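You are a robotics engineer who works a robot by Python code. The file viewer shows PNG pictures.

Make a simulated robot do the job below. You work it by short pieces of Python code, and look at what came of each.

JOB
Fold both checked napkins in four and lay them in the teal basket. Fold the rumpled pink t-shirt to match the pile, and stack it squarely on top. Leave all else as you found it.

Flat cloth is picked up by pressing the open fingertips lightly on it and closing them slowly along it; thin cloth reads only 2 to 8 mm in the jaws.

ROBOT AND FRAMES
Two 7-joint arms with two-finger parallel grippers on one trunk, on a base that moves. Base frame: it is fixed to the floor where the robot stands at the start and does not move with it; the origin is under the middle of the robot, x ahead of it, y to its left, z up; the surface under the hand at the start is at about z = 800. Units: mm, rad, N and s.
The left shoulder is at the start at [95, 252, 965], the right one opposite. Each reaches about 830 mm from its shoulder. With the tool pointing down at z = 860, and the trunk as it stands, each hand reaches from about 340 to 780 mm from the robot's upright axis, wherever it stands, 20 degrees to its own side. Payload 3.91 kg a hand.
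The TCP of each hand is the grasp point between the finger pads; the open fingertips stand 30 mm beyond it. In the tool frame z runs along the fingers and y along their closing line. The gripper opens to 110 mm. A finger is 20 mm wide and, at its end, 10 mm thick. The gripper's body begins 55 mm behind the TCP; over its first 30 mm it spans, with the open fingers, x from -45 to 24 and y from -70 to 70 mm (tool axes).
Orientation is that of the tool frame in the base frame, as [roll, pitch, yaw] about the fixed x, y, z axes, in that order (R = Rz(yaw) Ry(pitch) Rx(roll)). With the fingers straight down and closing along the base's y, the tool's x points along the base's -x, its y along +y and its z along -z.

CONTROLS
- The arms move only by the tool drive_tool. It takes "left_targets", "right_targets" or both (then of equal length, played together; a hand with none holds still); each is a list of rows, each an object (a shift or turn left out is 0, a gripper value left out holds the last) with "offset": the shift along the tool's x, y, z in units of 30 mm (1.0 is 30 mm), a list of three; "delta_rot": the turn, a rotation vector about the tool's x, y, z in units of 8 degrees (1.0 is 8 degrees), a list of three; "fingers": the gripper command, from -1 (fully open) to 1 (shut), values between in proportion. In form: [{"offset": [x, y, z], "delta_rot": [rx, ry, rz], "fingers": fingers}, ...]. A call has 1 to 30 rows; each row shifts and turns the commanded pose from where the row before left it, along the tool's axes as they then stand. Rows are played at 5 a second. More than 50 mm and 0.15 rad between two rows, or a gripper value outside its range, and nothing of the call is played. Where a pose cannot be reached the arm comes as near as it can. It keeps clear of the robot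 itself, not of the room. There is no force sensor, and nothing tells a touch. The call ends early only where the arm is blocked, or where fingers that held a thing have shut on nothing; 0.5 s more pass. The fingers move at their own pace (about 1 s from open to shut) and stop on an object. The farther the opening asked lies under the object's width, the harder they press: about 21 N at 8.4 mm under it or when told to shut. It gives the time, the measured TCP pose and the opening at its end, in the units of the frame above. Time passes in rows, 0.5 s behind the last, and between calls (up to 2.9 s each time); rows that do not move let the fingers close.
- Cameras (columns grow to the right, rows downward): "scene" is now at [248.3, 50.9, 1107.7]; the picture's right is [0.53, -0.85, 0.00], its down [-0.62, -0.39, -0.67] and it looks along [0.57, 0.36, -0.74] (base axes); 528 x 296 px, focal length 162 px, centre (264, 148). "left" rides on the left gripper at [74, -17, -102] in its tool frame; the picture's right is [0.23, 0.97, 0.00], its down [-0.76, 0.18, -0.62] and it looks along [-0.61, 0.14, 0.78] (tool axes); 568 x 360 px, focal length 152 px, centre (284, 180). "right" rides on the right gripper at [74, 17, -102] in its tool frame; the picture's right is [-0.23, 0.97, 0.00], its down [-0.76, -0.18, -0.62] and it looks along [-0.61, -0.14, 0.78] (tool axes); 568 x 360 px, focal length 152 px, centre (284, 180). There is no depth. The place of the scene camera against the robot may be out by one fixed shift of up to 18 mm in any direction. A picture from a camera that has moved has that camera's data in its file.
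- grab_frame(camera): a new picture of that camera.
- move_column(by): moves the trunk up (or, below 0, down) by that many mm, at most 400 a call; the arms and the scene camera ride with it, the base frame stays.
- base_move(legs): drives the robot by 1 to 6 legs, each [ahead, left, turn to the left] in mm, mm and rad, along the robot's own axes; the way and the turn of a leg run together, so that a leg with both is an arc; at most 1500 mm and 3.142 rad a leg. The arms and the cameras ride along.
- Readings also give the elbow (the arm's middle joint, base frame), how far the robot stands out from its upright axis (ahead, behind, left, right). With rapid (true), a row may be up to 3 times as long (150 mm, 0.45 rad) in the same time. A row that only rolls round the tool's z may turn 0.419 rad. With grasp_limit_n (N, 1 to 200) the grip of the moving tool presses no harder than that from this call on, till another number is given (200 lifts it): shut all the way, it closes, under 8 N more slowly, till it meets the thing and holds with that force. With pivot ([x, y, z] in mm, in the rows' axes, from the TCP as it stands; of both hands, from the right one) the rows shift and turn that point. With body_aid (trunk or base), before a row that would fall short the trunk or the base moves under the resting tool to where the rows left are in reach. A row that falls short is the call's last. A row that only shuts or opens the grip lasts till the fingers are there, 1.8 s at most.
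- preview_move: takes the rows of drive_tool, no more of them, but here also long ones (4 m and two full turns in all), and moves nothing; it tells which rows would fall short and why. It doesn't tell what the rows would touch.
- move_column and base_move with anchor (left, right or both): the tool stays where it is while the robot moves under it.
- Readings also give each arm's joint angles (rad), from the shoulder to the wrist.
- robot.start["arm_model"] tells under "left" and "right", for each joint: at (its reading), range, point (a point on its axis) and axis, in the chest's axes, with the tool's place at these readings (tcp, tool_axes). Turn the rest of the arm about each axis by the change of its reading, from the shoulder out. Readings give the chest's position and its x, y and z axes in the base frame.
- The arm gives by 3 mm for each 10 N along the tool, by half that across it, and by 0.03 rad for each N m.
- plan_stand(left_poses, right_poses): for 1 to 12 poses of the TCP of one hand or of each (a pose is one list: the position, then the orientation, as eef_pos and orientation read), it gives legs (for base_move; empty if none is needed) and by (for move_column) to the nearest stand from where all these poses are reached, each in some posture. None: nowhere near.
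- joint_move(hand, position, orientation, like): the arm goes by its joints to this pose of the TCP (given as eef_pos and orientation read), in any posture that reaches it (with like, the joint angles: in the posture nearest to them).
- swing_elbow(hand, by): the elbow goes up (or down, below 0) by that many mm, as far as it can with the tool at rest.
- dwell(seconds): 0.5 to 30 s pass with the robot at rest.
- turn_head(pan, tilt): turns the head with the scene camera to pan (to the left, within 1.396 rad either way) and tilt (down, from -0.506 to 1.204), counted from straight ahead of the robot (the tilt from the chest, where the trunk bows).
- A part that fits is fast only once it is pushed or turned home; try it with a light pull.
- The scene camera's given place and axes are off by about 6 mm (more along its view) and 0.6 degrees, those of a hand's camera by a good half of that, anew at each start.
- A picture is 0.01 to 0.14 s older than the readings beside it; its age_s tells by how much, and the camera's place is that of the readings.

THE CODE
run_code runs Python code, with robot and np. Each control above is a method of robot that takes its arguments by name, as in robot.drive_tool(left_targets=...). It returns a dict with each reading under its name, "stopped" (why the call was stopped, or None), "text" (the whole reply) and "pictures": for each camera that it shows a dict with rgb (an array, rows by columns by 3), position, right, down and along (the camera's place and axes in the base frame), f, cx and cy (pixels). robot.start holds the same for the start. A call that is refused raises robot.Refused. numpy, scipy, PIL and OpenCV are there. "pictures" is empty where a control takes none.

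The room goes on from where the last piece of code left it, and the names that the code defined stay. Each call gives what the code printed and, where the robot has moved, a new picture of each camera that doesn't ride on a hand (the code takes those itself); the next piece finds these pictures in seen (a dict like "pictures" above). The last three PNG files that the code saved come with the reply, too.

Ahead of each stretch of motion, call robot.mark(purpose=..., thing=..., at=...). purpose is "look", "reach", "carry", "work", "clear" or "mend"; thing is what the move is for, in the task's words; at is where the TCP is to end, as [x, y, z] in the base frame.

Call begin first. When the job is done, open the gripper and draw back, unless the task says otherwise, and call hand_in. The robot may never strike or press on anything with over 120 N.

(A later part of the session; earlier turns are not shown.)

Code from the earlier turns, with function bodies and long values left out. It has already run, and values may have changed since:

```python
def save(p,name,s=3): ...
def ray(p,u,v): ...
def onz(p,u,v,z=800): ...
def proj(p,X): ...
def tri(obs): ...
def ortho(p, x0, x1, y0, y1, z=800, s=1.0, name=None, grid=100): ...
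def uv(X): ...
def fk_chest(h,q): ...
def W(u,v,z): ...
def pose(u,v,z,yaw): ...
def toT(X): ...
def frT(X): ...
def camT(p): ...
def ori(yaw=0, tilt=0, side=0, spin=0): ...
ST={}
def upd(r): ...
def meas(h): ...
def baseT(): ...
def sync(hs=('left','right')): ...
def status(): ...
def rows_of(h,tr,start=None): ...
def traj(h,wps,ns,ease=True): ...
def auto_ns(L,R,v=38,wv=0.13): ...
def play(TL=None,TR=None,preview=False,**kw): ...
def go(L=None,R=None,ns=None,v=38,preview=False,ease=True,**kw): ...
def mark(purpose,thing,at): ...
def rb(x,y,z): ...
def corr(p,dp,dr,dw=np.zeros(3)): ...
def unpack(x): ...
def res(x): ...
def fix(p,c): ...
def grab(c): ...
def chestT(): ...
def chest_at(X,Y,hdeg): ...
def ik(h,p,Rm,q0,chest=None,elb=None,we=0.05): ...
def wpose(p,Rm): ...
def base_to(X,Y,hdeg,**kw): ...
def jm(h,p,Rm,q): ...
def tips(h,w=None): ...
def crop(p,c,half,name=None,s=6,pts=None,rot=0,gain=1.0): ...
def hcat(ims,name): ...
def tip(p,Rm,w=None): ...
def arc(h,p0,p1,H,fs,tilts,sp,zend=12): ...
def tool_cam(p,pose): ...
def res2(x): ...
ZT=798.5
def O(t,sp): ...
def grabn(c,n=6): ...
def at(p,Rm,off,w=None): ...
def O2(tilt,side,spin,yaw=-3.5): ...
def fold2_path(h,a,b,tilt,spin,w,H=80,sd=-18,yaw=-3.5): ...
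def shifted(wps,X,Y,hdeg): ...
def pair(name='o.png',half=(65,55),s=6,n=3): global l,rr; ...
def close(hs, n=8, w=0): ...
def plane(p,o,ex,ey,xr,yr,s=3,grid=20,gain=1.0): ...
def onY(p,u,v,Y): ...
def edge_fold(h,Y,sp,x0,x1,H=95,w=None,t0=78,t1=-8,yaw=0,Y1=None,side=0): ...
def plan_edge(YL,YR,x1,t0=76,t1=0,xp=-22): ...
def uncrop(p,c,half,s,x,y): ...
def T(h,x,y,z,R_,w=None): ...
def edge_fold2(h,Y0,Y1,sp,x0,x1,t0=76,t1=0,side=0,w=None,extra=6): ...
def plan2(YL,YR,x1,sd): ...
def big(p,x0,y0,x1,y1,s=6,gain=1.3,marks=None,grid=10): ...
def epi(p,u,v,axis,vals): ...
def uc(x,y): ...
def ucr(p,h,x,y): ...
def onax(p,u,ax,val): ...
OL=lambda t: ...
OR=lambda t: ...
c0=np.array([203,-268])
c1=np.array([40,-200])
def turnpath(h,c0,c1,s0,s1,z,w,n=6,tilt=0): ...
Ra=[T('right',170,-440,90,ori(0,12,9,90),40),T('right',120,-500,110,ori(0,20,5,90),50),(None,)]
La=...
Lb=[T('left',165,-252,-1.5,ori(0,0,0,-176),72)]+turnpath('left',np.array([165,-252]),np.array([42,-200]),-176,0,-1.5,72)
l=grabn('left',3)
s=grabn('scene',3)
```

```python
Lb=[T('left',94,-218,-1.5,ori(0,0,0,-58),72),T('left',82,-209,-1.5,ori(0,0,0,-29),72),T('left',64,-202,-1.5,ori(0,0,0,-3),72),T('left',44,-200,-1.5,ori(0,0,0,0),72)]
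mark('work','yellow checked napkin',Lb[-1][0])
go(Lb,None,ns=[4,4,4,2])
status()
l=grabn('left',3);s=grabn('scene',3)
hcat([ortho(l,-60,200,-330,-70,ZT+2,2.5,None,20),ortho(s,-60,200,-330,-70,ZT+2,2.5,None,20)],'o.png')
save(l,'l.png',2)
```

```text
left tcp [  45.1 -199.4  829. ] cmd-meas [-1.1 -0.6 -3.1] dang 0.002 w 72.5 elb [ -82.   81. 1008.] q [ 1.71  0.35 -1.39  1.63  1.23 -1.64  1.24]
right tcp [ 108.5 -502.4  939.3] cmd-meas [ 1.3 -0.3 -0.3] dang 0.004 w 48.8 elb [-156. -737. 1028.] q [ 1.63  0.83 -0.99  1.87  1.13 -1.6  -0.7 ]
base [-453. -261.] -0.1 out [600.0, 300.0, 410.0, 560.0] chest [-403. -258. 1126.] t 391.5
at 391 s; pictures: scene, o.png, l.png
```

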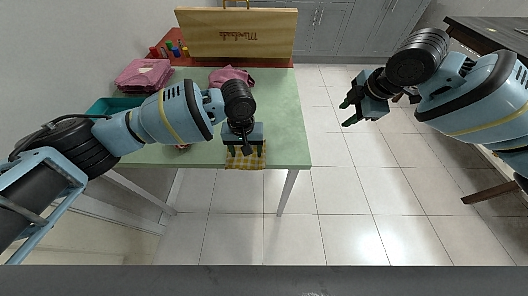

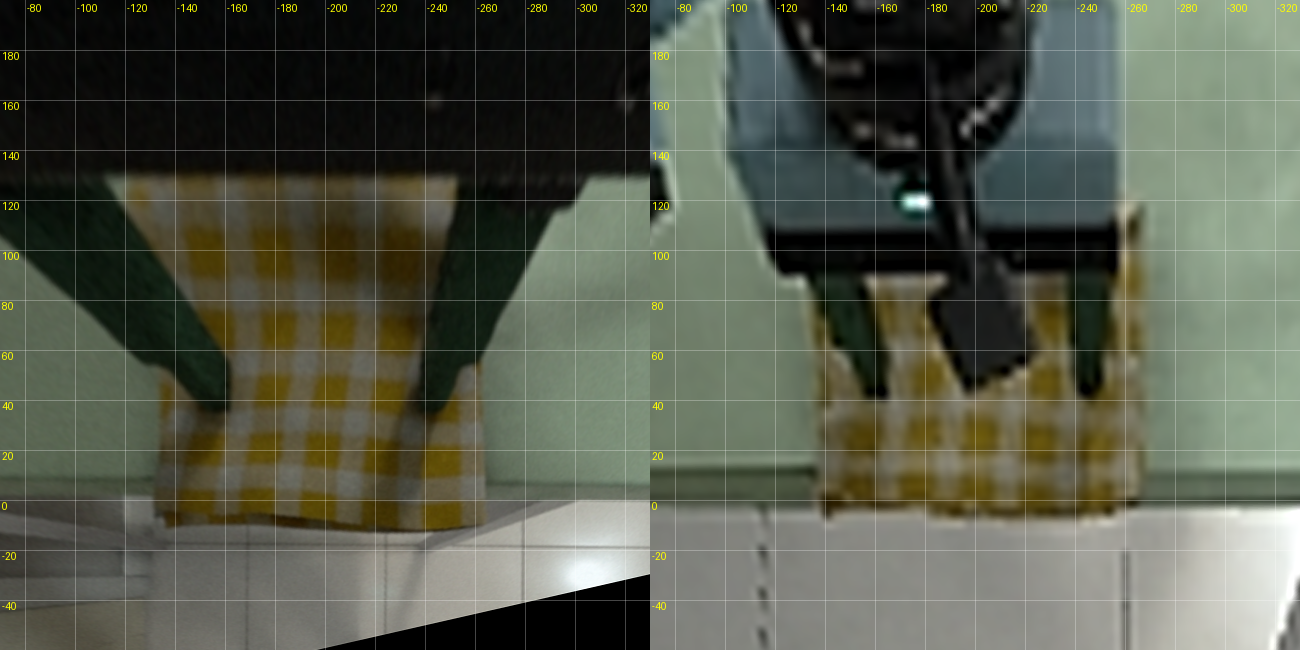

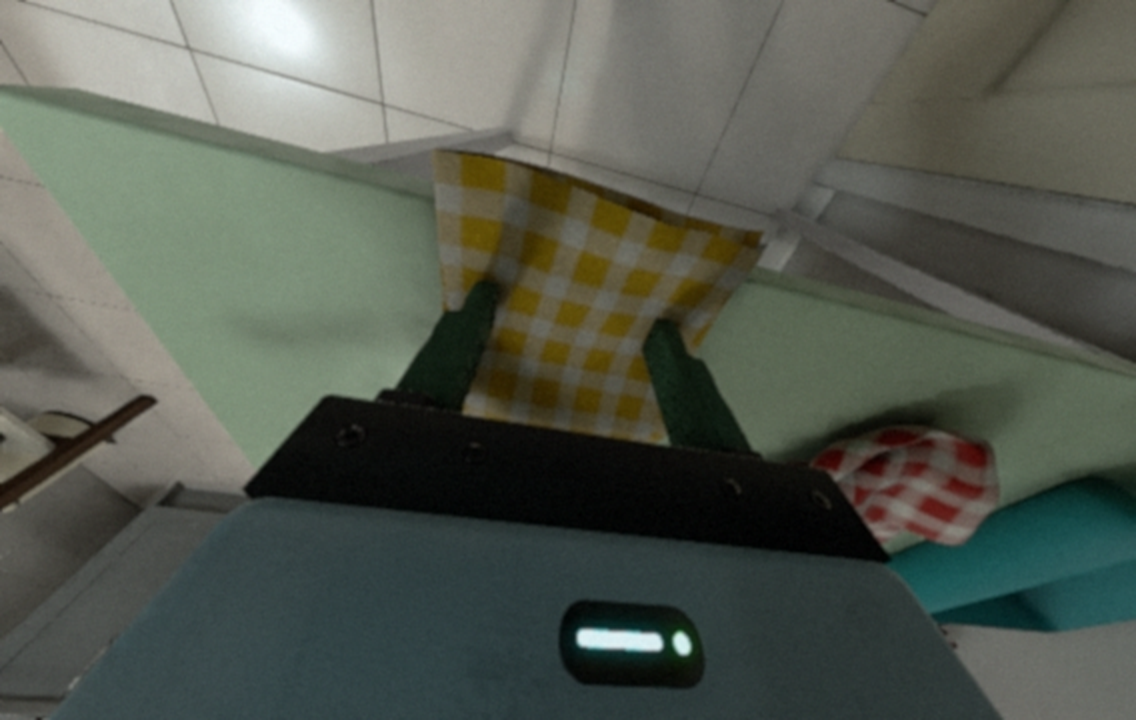

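```python
Rg=ori(0,76,0,-90)
La=[T('left',40,-199,28,ori(0,3,0,-3),70),T('left',-5,-188,45,ori(0,35,0,-50),62),tip([-28,-176,806],ori(0,70,0,-88),56),tip([-20,-176,796],Rg,56)]
r=go(La,None,ns=[2,7,6,2],preview=True)
if 'every row' in r['text']:
    mark('reach','yellow checked napkin',La[-1][0])
    go(La,None,ns=[2,7,6,2]);status()
    l=grabn('left',3);crop(l,tips('left').mean(0),(90,70),'o.png',gain=1.3,s=6)
```

```text
PREVIEW every row is in reach
left tcp [ -49.3 -175.7  804.2] cmd-meas [ 0.2 -0.3 -0.9] dang 0.005 w 55.9 elb [-322.  118.  814.] q [ 0.67  0.46 -1.22  2.17 -0.95 -1.37 -0.27]
right tcp [ 108.8 -502.5  939.2] cmd-meas [ 1.  -0.1 -0.2] dang 0.004 w 48.8 elb [-156. -737. 1029.] q [ 1.63  0.83 -0.99  1.87  1.13 -1.59 -0.7 ]
base [-453. -261.] -0.1 out [600.0, 300.0, 450.0, 560.0] chest [-403. -258. 1127.] t 397.5
at 398 s; pictures: scene, o.png
```

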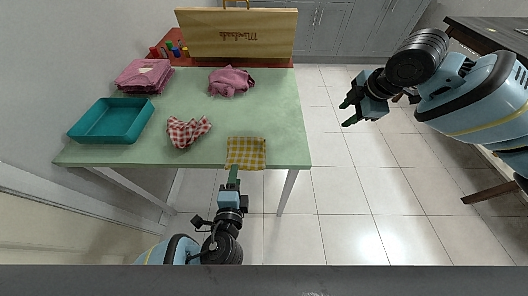

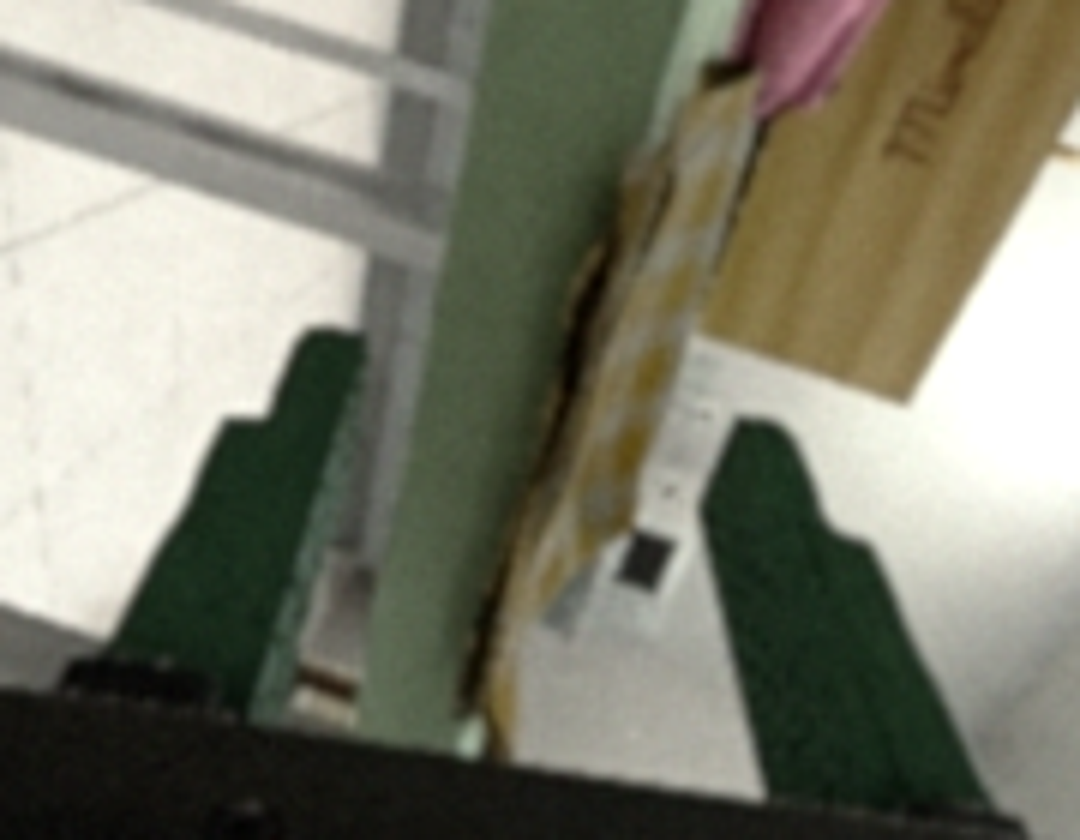

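```python
mark('reach','yellow checked napkin',tip([8,-176,800],Rg)[0])
go([tip([11,-176,796.5],Rg,50),tip([9,-176,799],Rg,18),tip([8,-176,800],Rg,0),tip([8,-176,800.3],Rg,0)],None,ns=[3,4,3,3],ease=False);status()
l=grabn('left',3);s=grabn('scene',3)
hcat([crop(l,tips('left').mean(0),(70,60),gain=1.3,s=6),ortho(s,-60,200,-330,-70,ZT+2,2.5,None,20)],'o.png')
```

```text
left tcp [ -20.8 -175.6  808.7] cmd-meas [-0.3 -0.4 -1.1] dang 0.003 w 3.2 elb [-306.  114.  816.] q [ 0.72  0.45 -1.18  2.13 -0.88 -1.34 -0.29]
right tcp [ 108.7 -502.4  939.1] cmd-meas [ 1.1 -0.2 -0.1] dang 0.004 w 48.8 elb [-156. -737. 1029.] q [ 1.63  0.83 -0.99  1.87  1.13 -1.59 -0.7 ]
base [-453. -261.] -0.1 out [600.0, 300.0, 440.0, 560.0] chest [-403. -258. 1127.] t 401.6
at 402 s; pictures: scene, o.png
```

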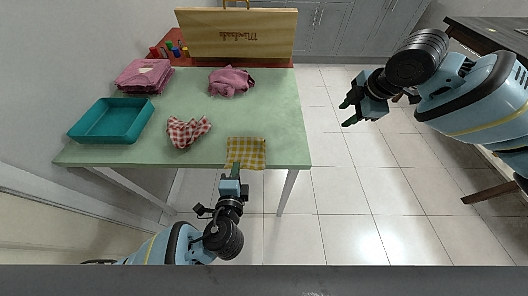

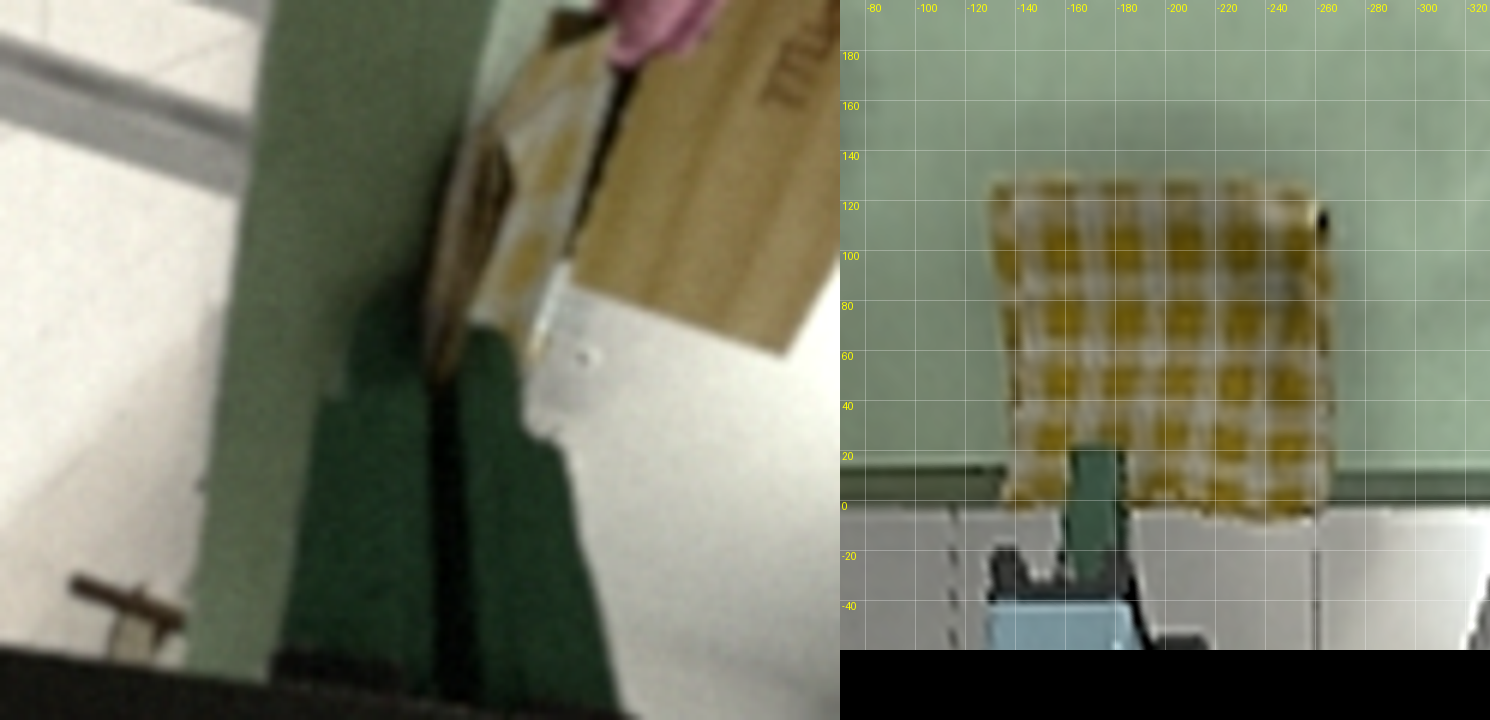

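```python
La=[T('left',18,-174,40,ori(0,62,0,-90),0),T('left',50,-165,92,ori(0,36,0,-90),0),T('left',85,-150,150,ori(0,4,0,-80),0)]
r=go(La,None,ns=[3,4,6],preview=True)
if 'every row' in r['text']:
    mark('carry','yellow checked napkin',La[-1][0])
    go(La,None,ns=[3,4,6]);status()
    l=grabn('left',3);s=grabn('scene',3);rr=grabn('right',3)
    c=np.array([85,-160,890])
    hcat([crop(l,tips('left').mean(0),(70,70),gain=1.3,s=4),crop(s,c,(40,40),s=7),crop(rr,c,(50,50),s=5)],'o.png')
```

```text
PREVIEW every row is in reach
left tcp [  82.3 -149.   978.4] cmd-meas [ 0.6 -1.  -1.1] dang 0.004 w 3.2 elb [ -76.   89. 1036.] q [ 1.76  0.36 -0.99  1.65  1.22 -2.01 -0.3 ]
right tcp [ 108.6 -502.3  939.3] cmd-meas [ 1.2 -0.3 -0.3] dang 0.004 w 48.8 elb [-156. -737. 1029.] q [ 1.63  0.83 -0.99  1.87  1.13 -1.59 -0.7 ]
base [-453. -261.] -0.1 out [600.0, 300.0, 420.0, 560.0] chest [-403. -258. 1127.] t 404.9
at 405 s; pictures: scene, o.png
```

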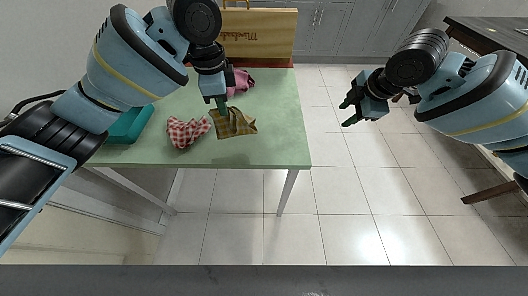

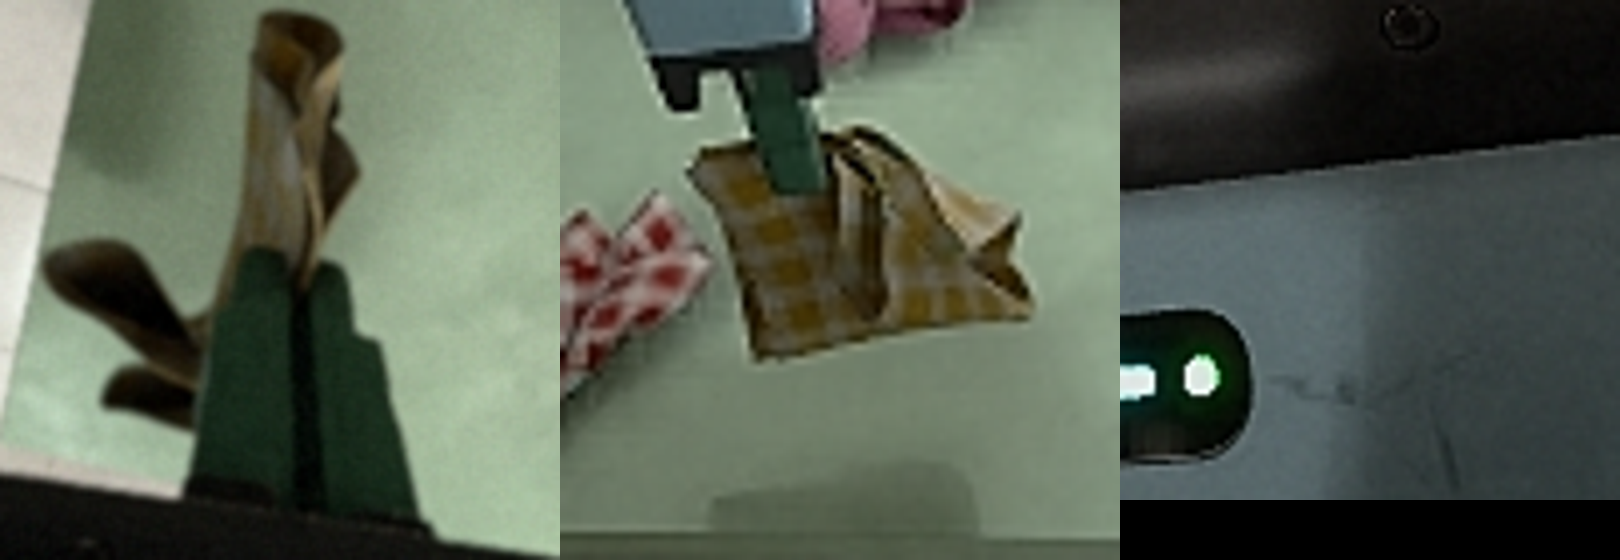

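```python
def basket_path(gx=150,dz=0,dy=0):
    A=[T('left',110,-40,175,ori(0,4,6,-55),0),T('left',gx-8,150,195,ori(0,4,12,-15),0),T('left',gx,300,185,ori(0,3,15,0),0),T('left',gx,352+dy,145+dz,ori(0,3,15,0),0)]
    B=[T('left',gx,356+dy,122+dz,ori(0,3,15,0),0),T('left',gx,338+dy,104+dz,ori(0,2,18,0),0),T('left',gx,303+dy,73+dz,ori(0,0,24,0),0),T('left',gx,268+dy,40+dz,ori(0,0,26,0),0),T('left',gx,243+dy,13+dz,ori(0,0,22,0),0)]
    return A,B
A_,B_=basket_path()
r=go(A_+B_,None,ns=[4,6,4,3,2,2,3,3,3],preview=True)
q=np.array(ST['left_joint angles'])
for w_ in A_+B_:
    q,e,el=ik('left',w_[0],w_[1],q);print(w_[0].round(),round(e,1),el.round(),q.round(2))
```

```text
PREVIEW every row is in reach
[ 108.  -43. 1002.] 0.0 [ -95.  154. 1080.] [ 1.89  0.58 -1.09  1.6   1.29 -2.   -0.05]
[ 140.  144. 1022.] 0.0 [-138.  218. 1098.] [ 1.93  0.81 -1.06  1.38  1.15 -1.98  0.16]
[ 148.  292. 1011.] 0.0 [-157.  238. 1109.] [ 1.97  0.9  -1.09  1.03  1.03 -1.84  0.01]
[148. 344. 971.] 0.0 [-159.  239. 1099.] [ 1.93  0.9  -1.11  0.86  1.01 -1.7  -0.13]
[148. 348. 948.] 0.0 [-161.  240. 1090.] [ 1.89  0.9  -1.11  0.86  1.02 -1.65 -0.13]
[149. 329. 930.] 0.0 [-163.  240. 1079.] [ 1.84  0.91 -1.13  0.95  0.99 -1.66 -0.03]
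[150. 291. 898.] 0.0 [-158.  232. 1062.] [ 1.78  0.87 -1.18  1.07  0.91 -1.68  0.12]
[150. 255. 864.] 0.0 [-154.  223. 1045.] [ 1.72  0.84 -1.21  1.14  0.88 -1.68  0.24]
[150. 232. 838.] 0.0 [-153.  218. 1033.] [ 1.67  0.82 -1.19  1.14  0.92 -1.64  0.27]
at 405 s; pictures: scene
```

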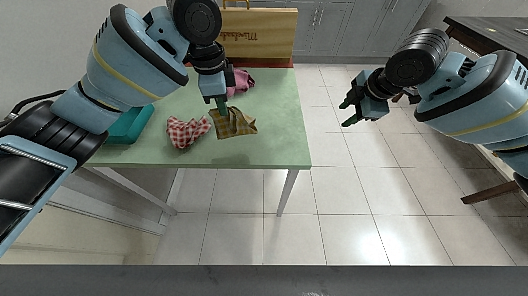

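```python
mark('carry','yellow checked napkin',B_[-1][0])
go(A_[:3],None,ns=[4,6,5]);status()
l=grabn('left',3);s=grabn('scene',3)
save(l,'l.png',2)
crop(s,[150,300,900],(60,50),'o.png',s=7)
```

```text
left tcp [ 148.6  293.2 1011.6] cmd-meas [-0.1 -0.9 -0.3] dang 0.002 w 3.2 elb [-165.  242. 1140.] q [ 2.13  0.93 -1.43  1.03  1.23 -1.73  0.06]
right tcp [ 108.7 -502.4  939.1] cmd-meas [ 1.1 -0.2 -0.1] dang 0.004 w 48.8 elb [-158. -738. 1031.] q [ 1.62  0.83 -1.    1.87  1.13 -1.59 -0.7 ]
base [-453. -261.] -0.1 out [640.0, 300.0, 590.0, 560.0] chest [-404. -258. 1130.] t 408.7
at 409 s; pictures: scene, l.png, o.png
```

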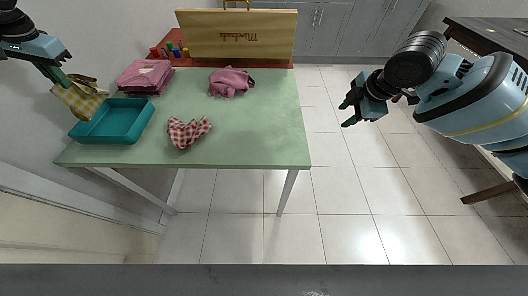

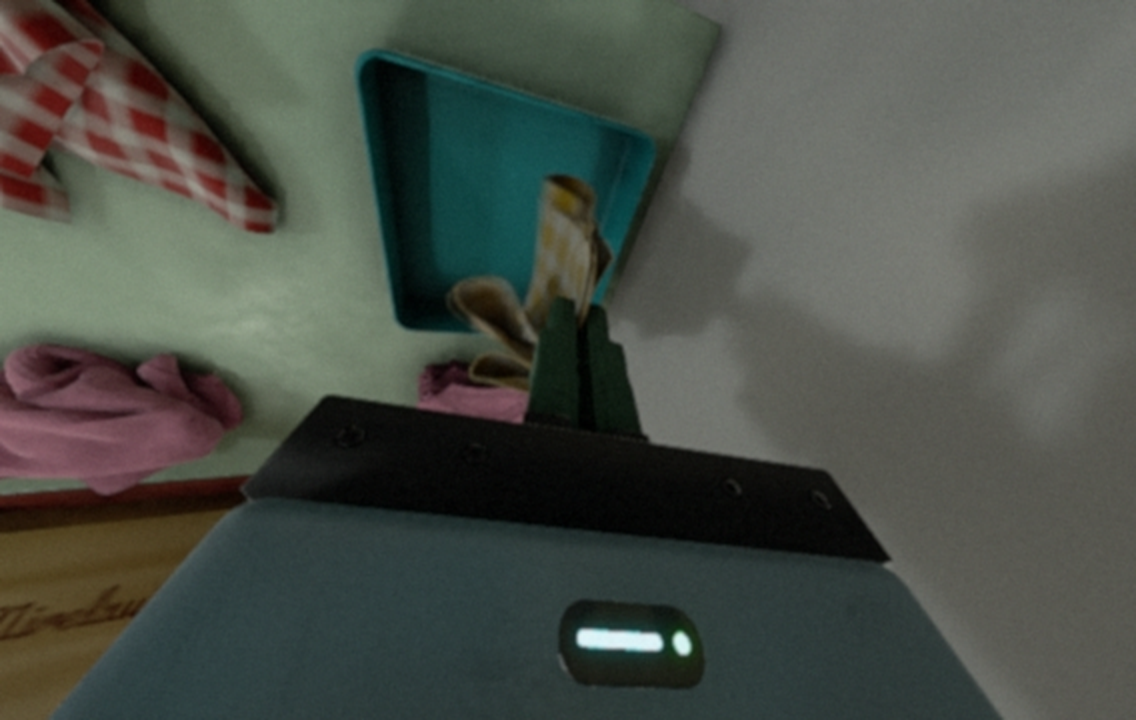

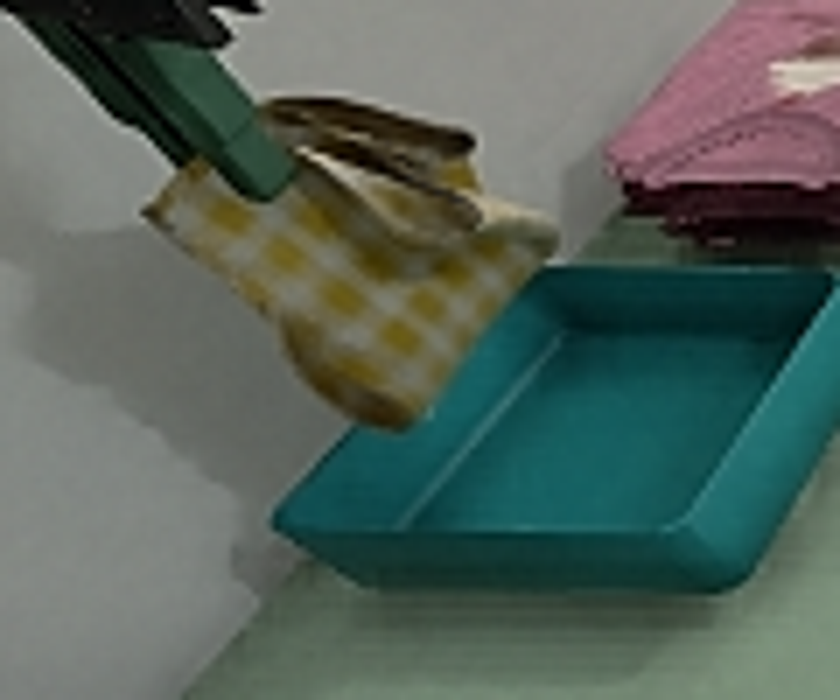

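```python
gx=148
B1=[T('left',gx,346,155,ori(0,3,13,0),0),T('left',gx,354,120,ori(0,3,10,0),0),T('left',gx,336,96,ori(0,2,10,0),0),T('left',gx,312,72,ori(0,0,12,0),0)]
go(B1,None,ns=[3,2,2,3]);status()
l=grabn('left',3);s=grabn('scene',3)
hcat([crop(l,tips('left').mean(0),(110,90),s=4,gain=1.6),crop(s,[150,300,850],(50,45),s=7,gain=1.2)],'o.png')
```

```text
left tcp [147.9 306.3 899.4] cmd-meas [ 0.1 -0.5 -0.7] dang 0.002 w 3.2 elb [-160.  238. 1097.] q [ 1.97  0.91 -1.49  0.92  1.31 -1.54  0.01]
right tcp [ 108.8 -502.5  939.2] cmd-meas [ 1.  -0.1 -0.2] dang 0.004 w 48.8 elb [-156. -737. 1029.] q [ 1.63  0.83 -0.99  1.87  1.13 -1.59 -0.7 ]
base [-453. -261.] -0.1 out [650.0, 300.0, 600.0, 560.0] chest [-403. -258. 1127.] t 414.0
at 414 s; pictures: scene, o.png
```

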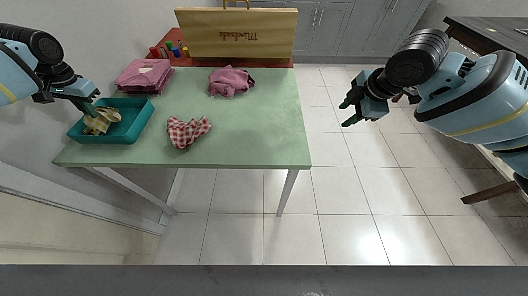

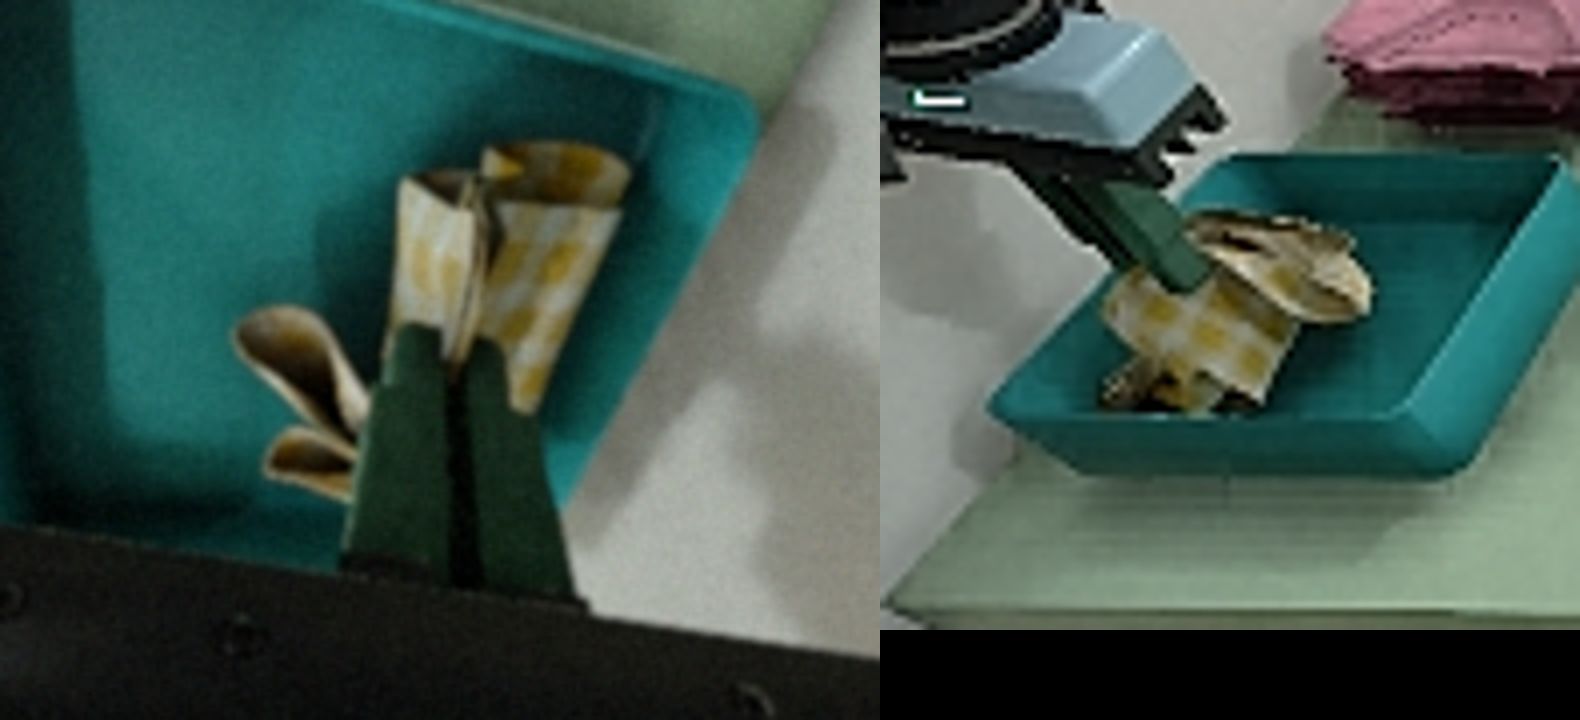

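```python
B2=[T('left',gx,292,52,ori(0,0,16,0),0),T('left',gx,268,30,ori(0,0,22,0),0),T('left',gx,246,14,ori(0,0,24,0),0)]
go(B2,None,ns=[2,3,3]);status()
l=grabn('left',3);s=grabn('scene',3)
hcat([crop(l,tips('left').mean(0),(110,90),s=4,gain=1.6),crop(s,[150,300,850],(50,45),s=7,gain=1.2)],'o.png')
```

```text
left tcp [148.1 234.5 840.5] cmd-meas [-0.1 -0.7 -1.7] dang 0.006 w 3.5 elb [-148.  224. 1075.] q [ 1.89  0.85 -1.6   1.17  1.13 -1.52  0.37]
right tcp [ 108.6 -502.5  939.1] cmd-meas [ 1.1 -0.1 -0.1] dang 0.004 w 48.8 elb [-156. -737. 1029.] q [ 1.63  0.83 -1.    1.87  1.13 -1.59 -0.7 ]
base [-453. -261.] -0.1 out [650.0, 300.0, 550.0, 560.0] chest [-403. -258. 1128.] t 416.2
at 416 s; pictures: scene, o.png
```

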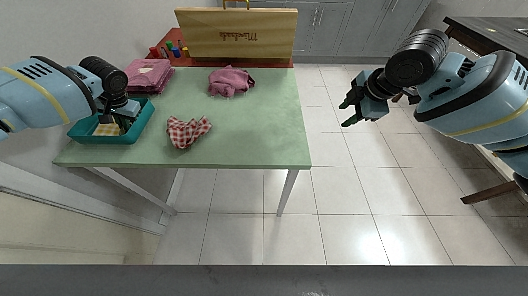

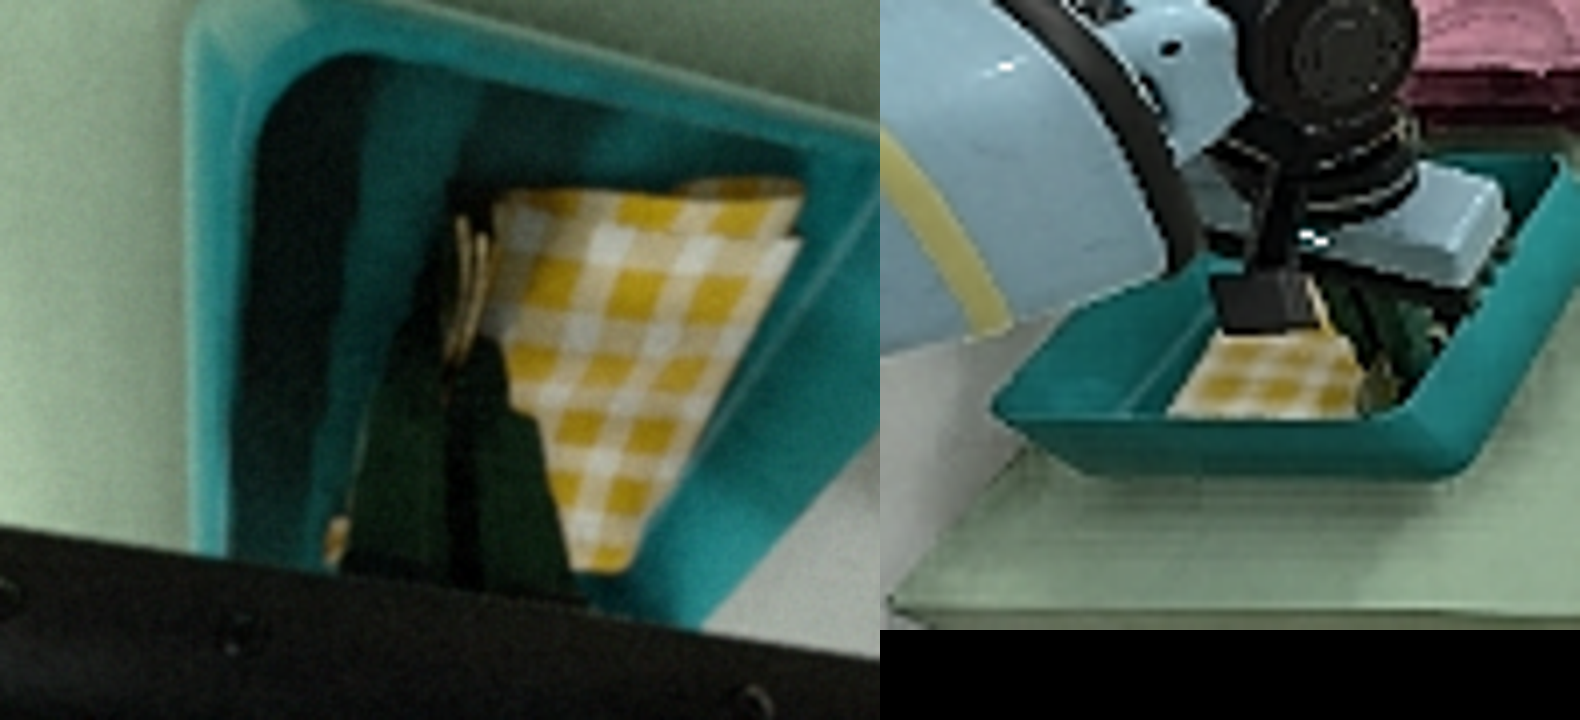

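```python
B3=[T('left',gx,244,15,ori(0,0,22,0),17),T('left',gx,233,22,ori(0,0,12,0),18),T('left',gx,226,48,ori(0,0,12,0),18),T('left',gx,215,105,ori(0,0,10,0),30)]
mark('clear','yellow checked napkin',B3[-1][0])
go(B3,None,ns=[3,3,2,3]);status()
l=grabn('left',3);s=grabn('scene',3)
hcat([ortho(l,60,300,170,400,ZT+10,3,None,20),crop(s,[150,300,850],(50,45),s=7,gain=1.2)],'o.png');save(l,'l.png',2)
```

```text
left tcp [147.7 210.3 933. ] cmd-meas [ 0.3 -0.5 -1.1] dang 0.006 w 29.8 elb [-154.  235. 1110.] q [ 2.02  0.89 -1.48  1.18  1.35 -1.66  0.28]
right tcp [ 108.7 -502.4  939.1] cmd-meas [ 1.1 -0.2 -0.1] dang 0.004 w 48.8 elb [-156. -737. 1029.] q [ 1.63  0.83 -0.99  1.87  1.13 -1.59 -0.7 ]
base [-453. -261.] -0.1 out [650.0, 300.0, 560.0, 560.0] chest [-403. -258. 1128.] t 418.8
at 419 s; pictures: scene, o.png, l.png
```

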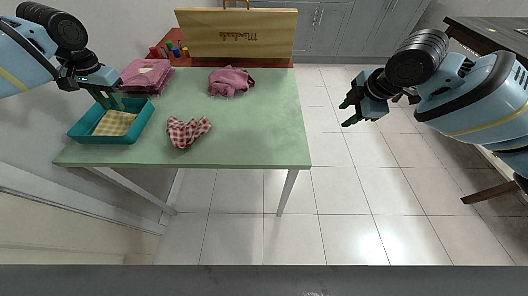

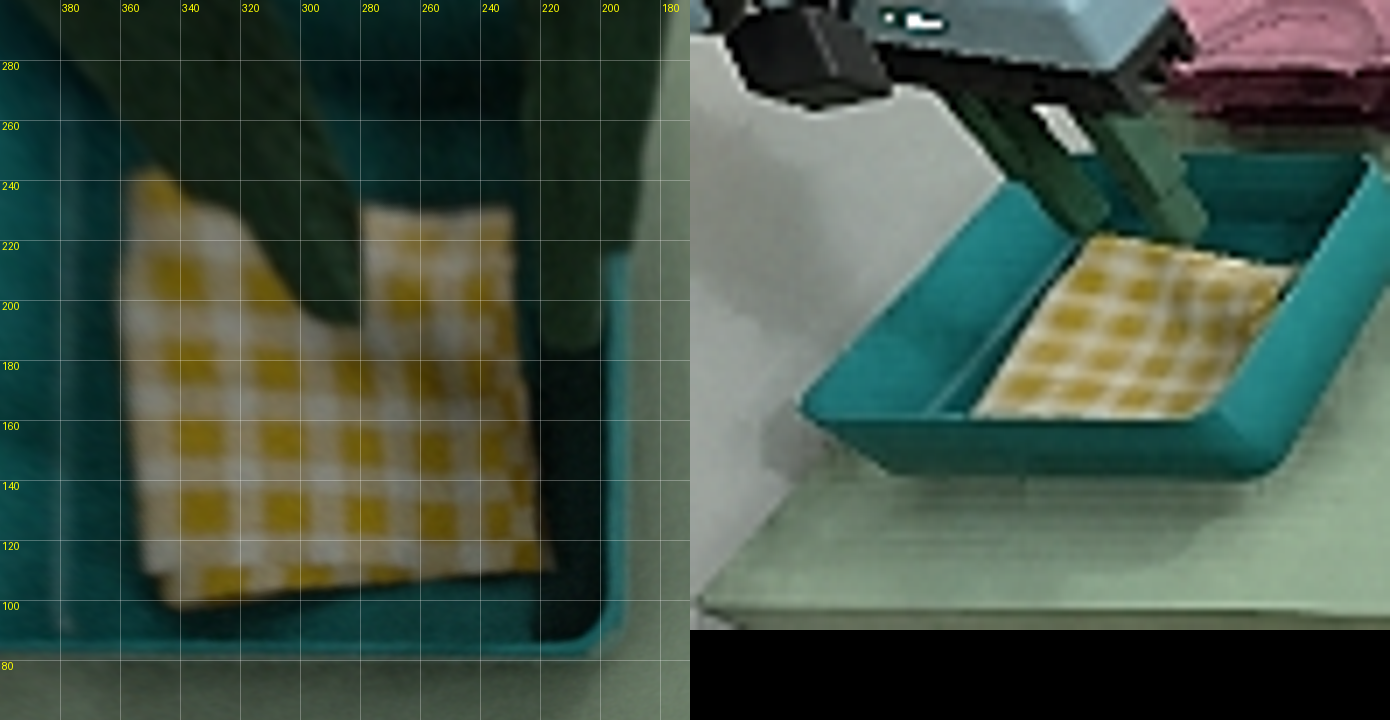

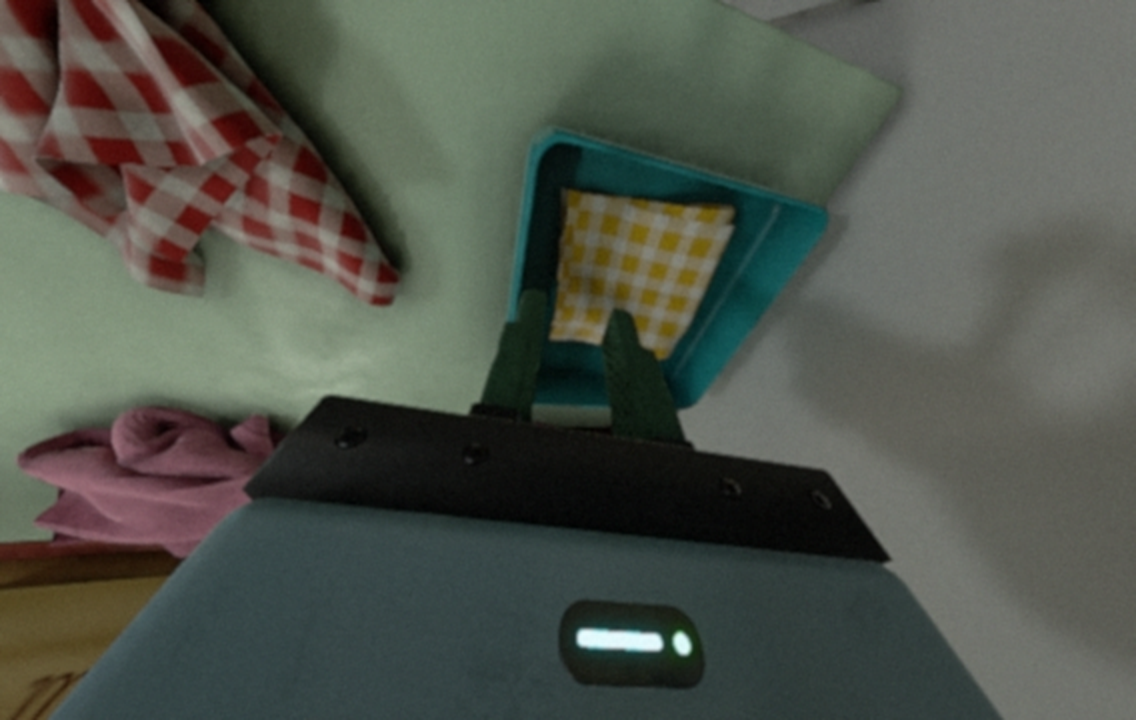

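```python
l=grabn('left',8);s=grabn('scene',8);rr=grabn('right',4)
l0,s0=l,s
big(l,0,0,210,165,s=6,gain=1.5).save('l.png')
big(s,155,105,225,160,s=14,gain=1.2,grid=5).save('s.png')
hcat([ortho(l,50,270,-90,150,ZT+8,3,None,20),ortho(s,50,270,-90,150,ZT+8,3,None,20)],'o.png')
```

```text
at 419 s; pictures: l.png, s.png, o.png
```

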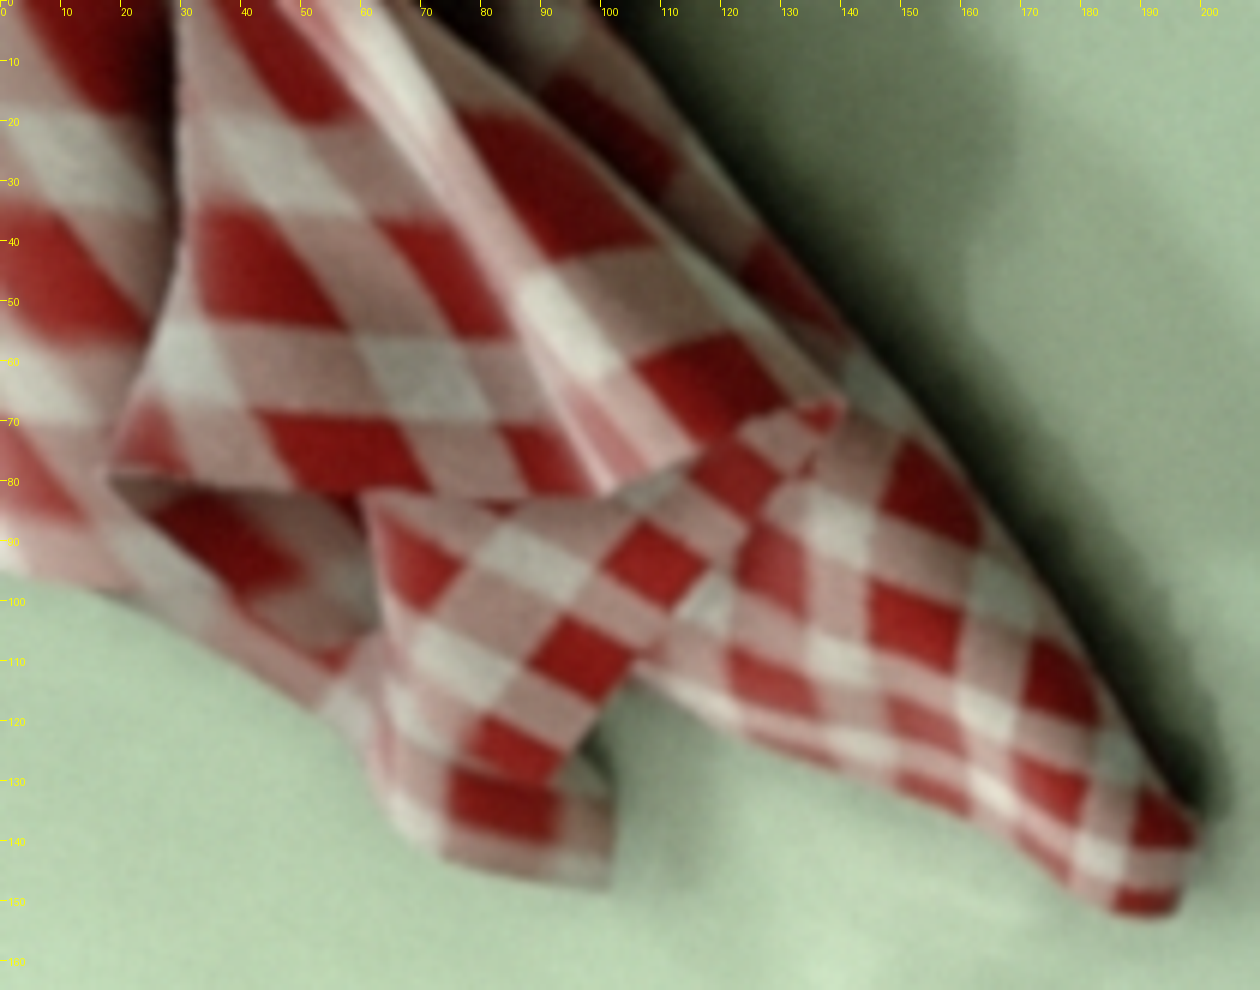

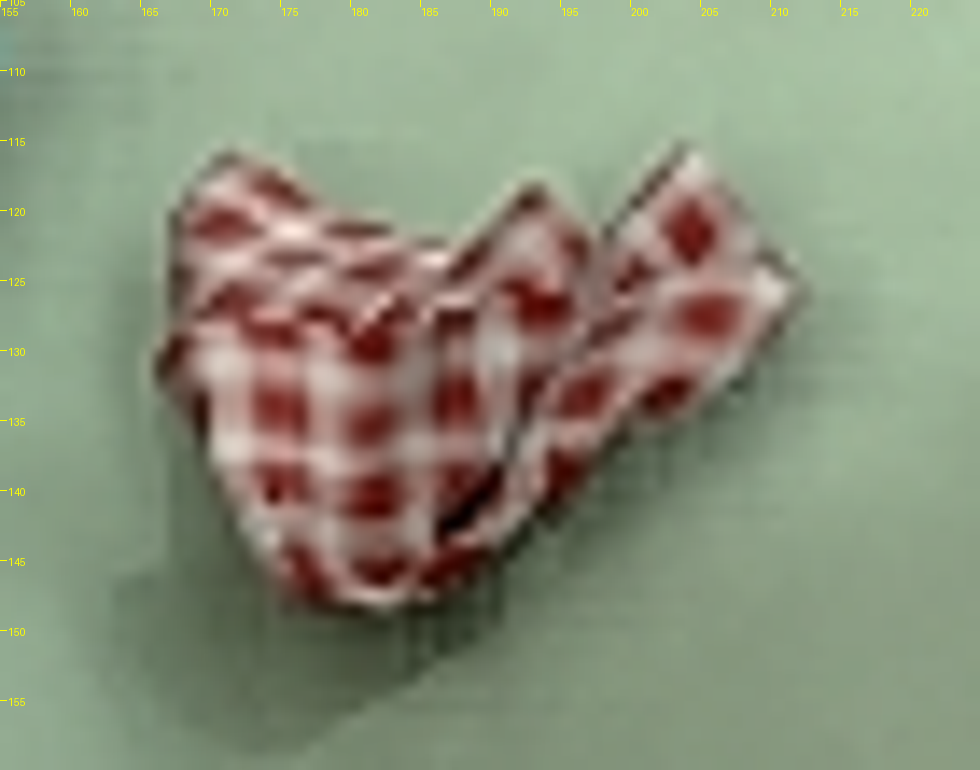

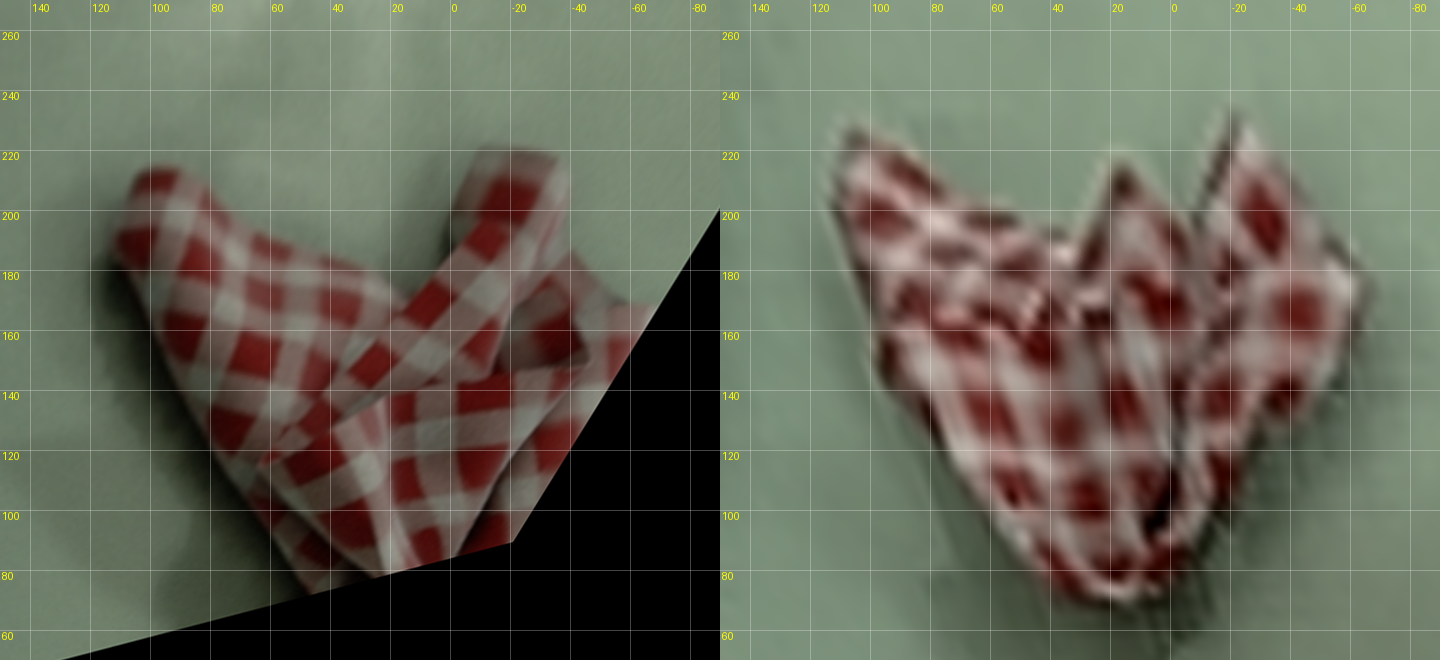

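```python
for nm,a,b in [('A',(101.5,148),(204,115.3)),('pk',(61,81.5),(193,118)),('pk2',(18,78),(193,118)),('tipL',(193,152),(171,116)),('redsq',(84,135),(204.3,121.5)),('k',(140,67),(167,130)),('ridge',(100,82),(183,126))]:
    X,e=tri([(l,*a),(s,*b)]);print(nm,(X-[0,0,ZT]).round(1),e)
save(rr,'r.png',2)
```

```text
A [231.3 -19.3   1. ] [array([-1.5,  3.6]), array([-0.3,  1.4])]
pk [153.4  -2.2  40.8] [array([-12. ,  20.3]), array([-2.3,  5.7])]
pk2 [146.5 -12.1  55.1] [array([-9.4, 16.8]), array([-1.5,  4.3])]
tipL [213.2 100.7  14. ] [array([-1.2,  2.8]), array([-0.3,  1.1])]
redsq [207.3 -26.5  -0.5] [array([ 0.3, -0.8]), array([ 0. , -0.3])]
k [116.2  73.4  38.2] [array([-3.9,  7.7]), array([-1.3,  2. ])]
ridge [140.3  29.6  29.4] [array([-4.5,  9.2]), array([-1.2,  2.6])]
at 419 s; pictures: r.png
```

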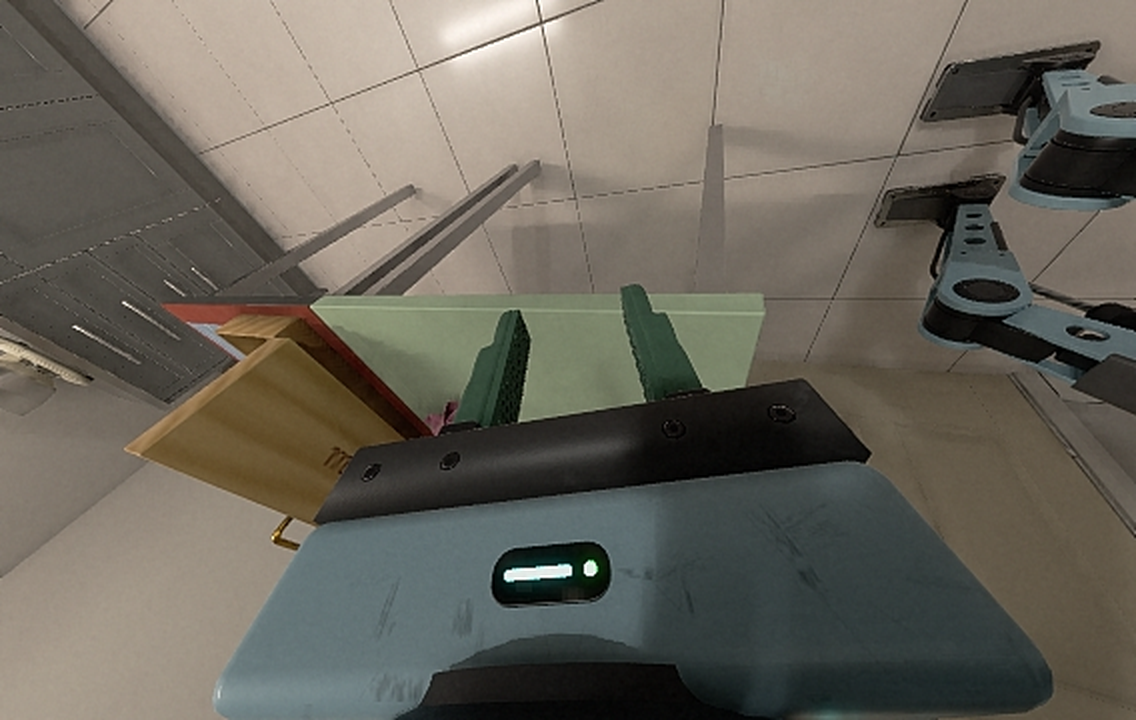

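```python
La=[T('left',185,100,125,ori(0,4,4,-45),36),T('left',222,-15,75,ori(0,4,0,-90),42)]
r=go(La,None,ns=[6,6],preview=True)
if 'every row' in r['text']:
    mark('reach','red checked napkin',T('left',218,-24,0,ori(0,0,0,-90))[0])
    go(La,None,ns=[6,6]);status()
    l=grabn('left',6)
    save(l,'l.png',2)
    hcat([ortho(l,100,280,-100,60,ZT+2,4,None,20),crop(l,[195,-20,ZT],(70,60),s=6,gain=1.4)],'o.png')
```

```text
PREVIEW every row is in reach
left tcp [219.3 -14.9 902.6] cmd-meas [ 0.6 -0.1 -0.3] dang 0.006 w 40.7 elb [ -75.  113. 1091.] q [ 1.97  0.45 -1.45  0.99  1.42 -1.53 -1.04]
right tcp [ 108.7 -502.3  939.2] cmd-meas [ 1.1 -0.3 -0.2] dang 0.004 w 48.8 elb [-156. -737. 1028.] q [ 1.63  0.83 -0.99  1.87  1.13 -1.6  -0.7 ]
base [-453. -261.] -0.1 out [720.0, 300.0, 440.0, 560.0] chest [-403. -258. 1126.] t 421.8
at 422 s; pictures: scene, l.png, o.png
```

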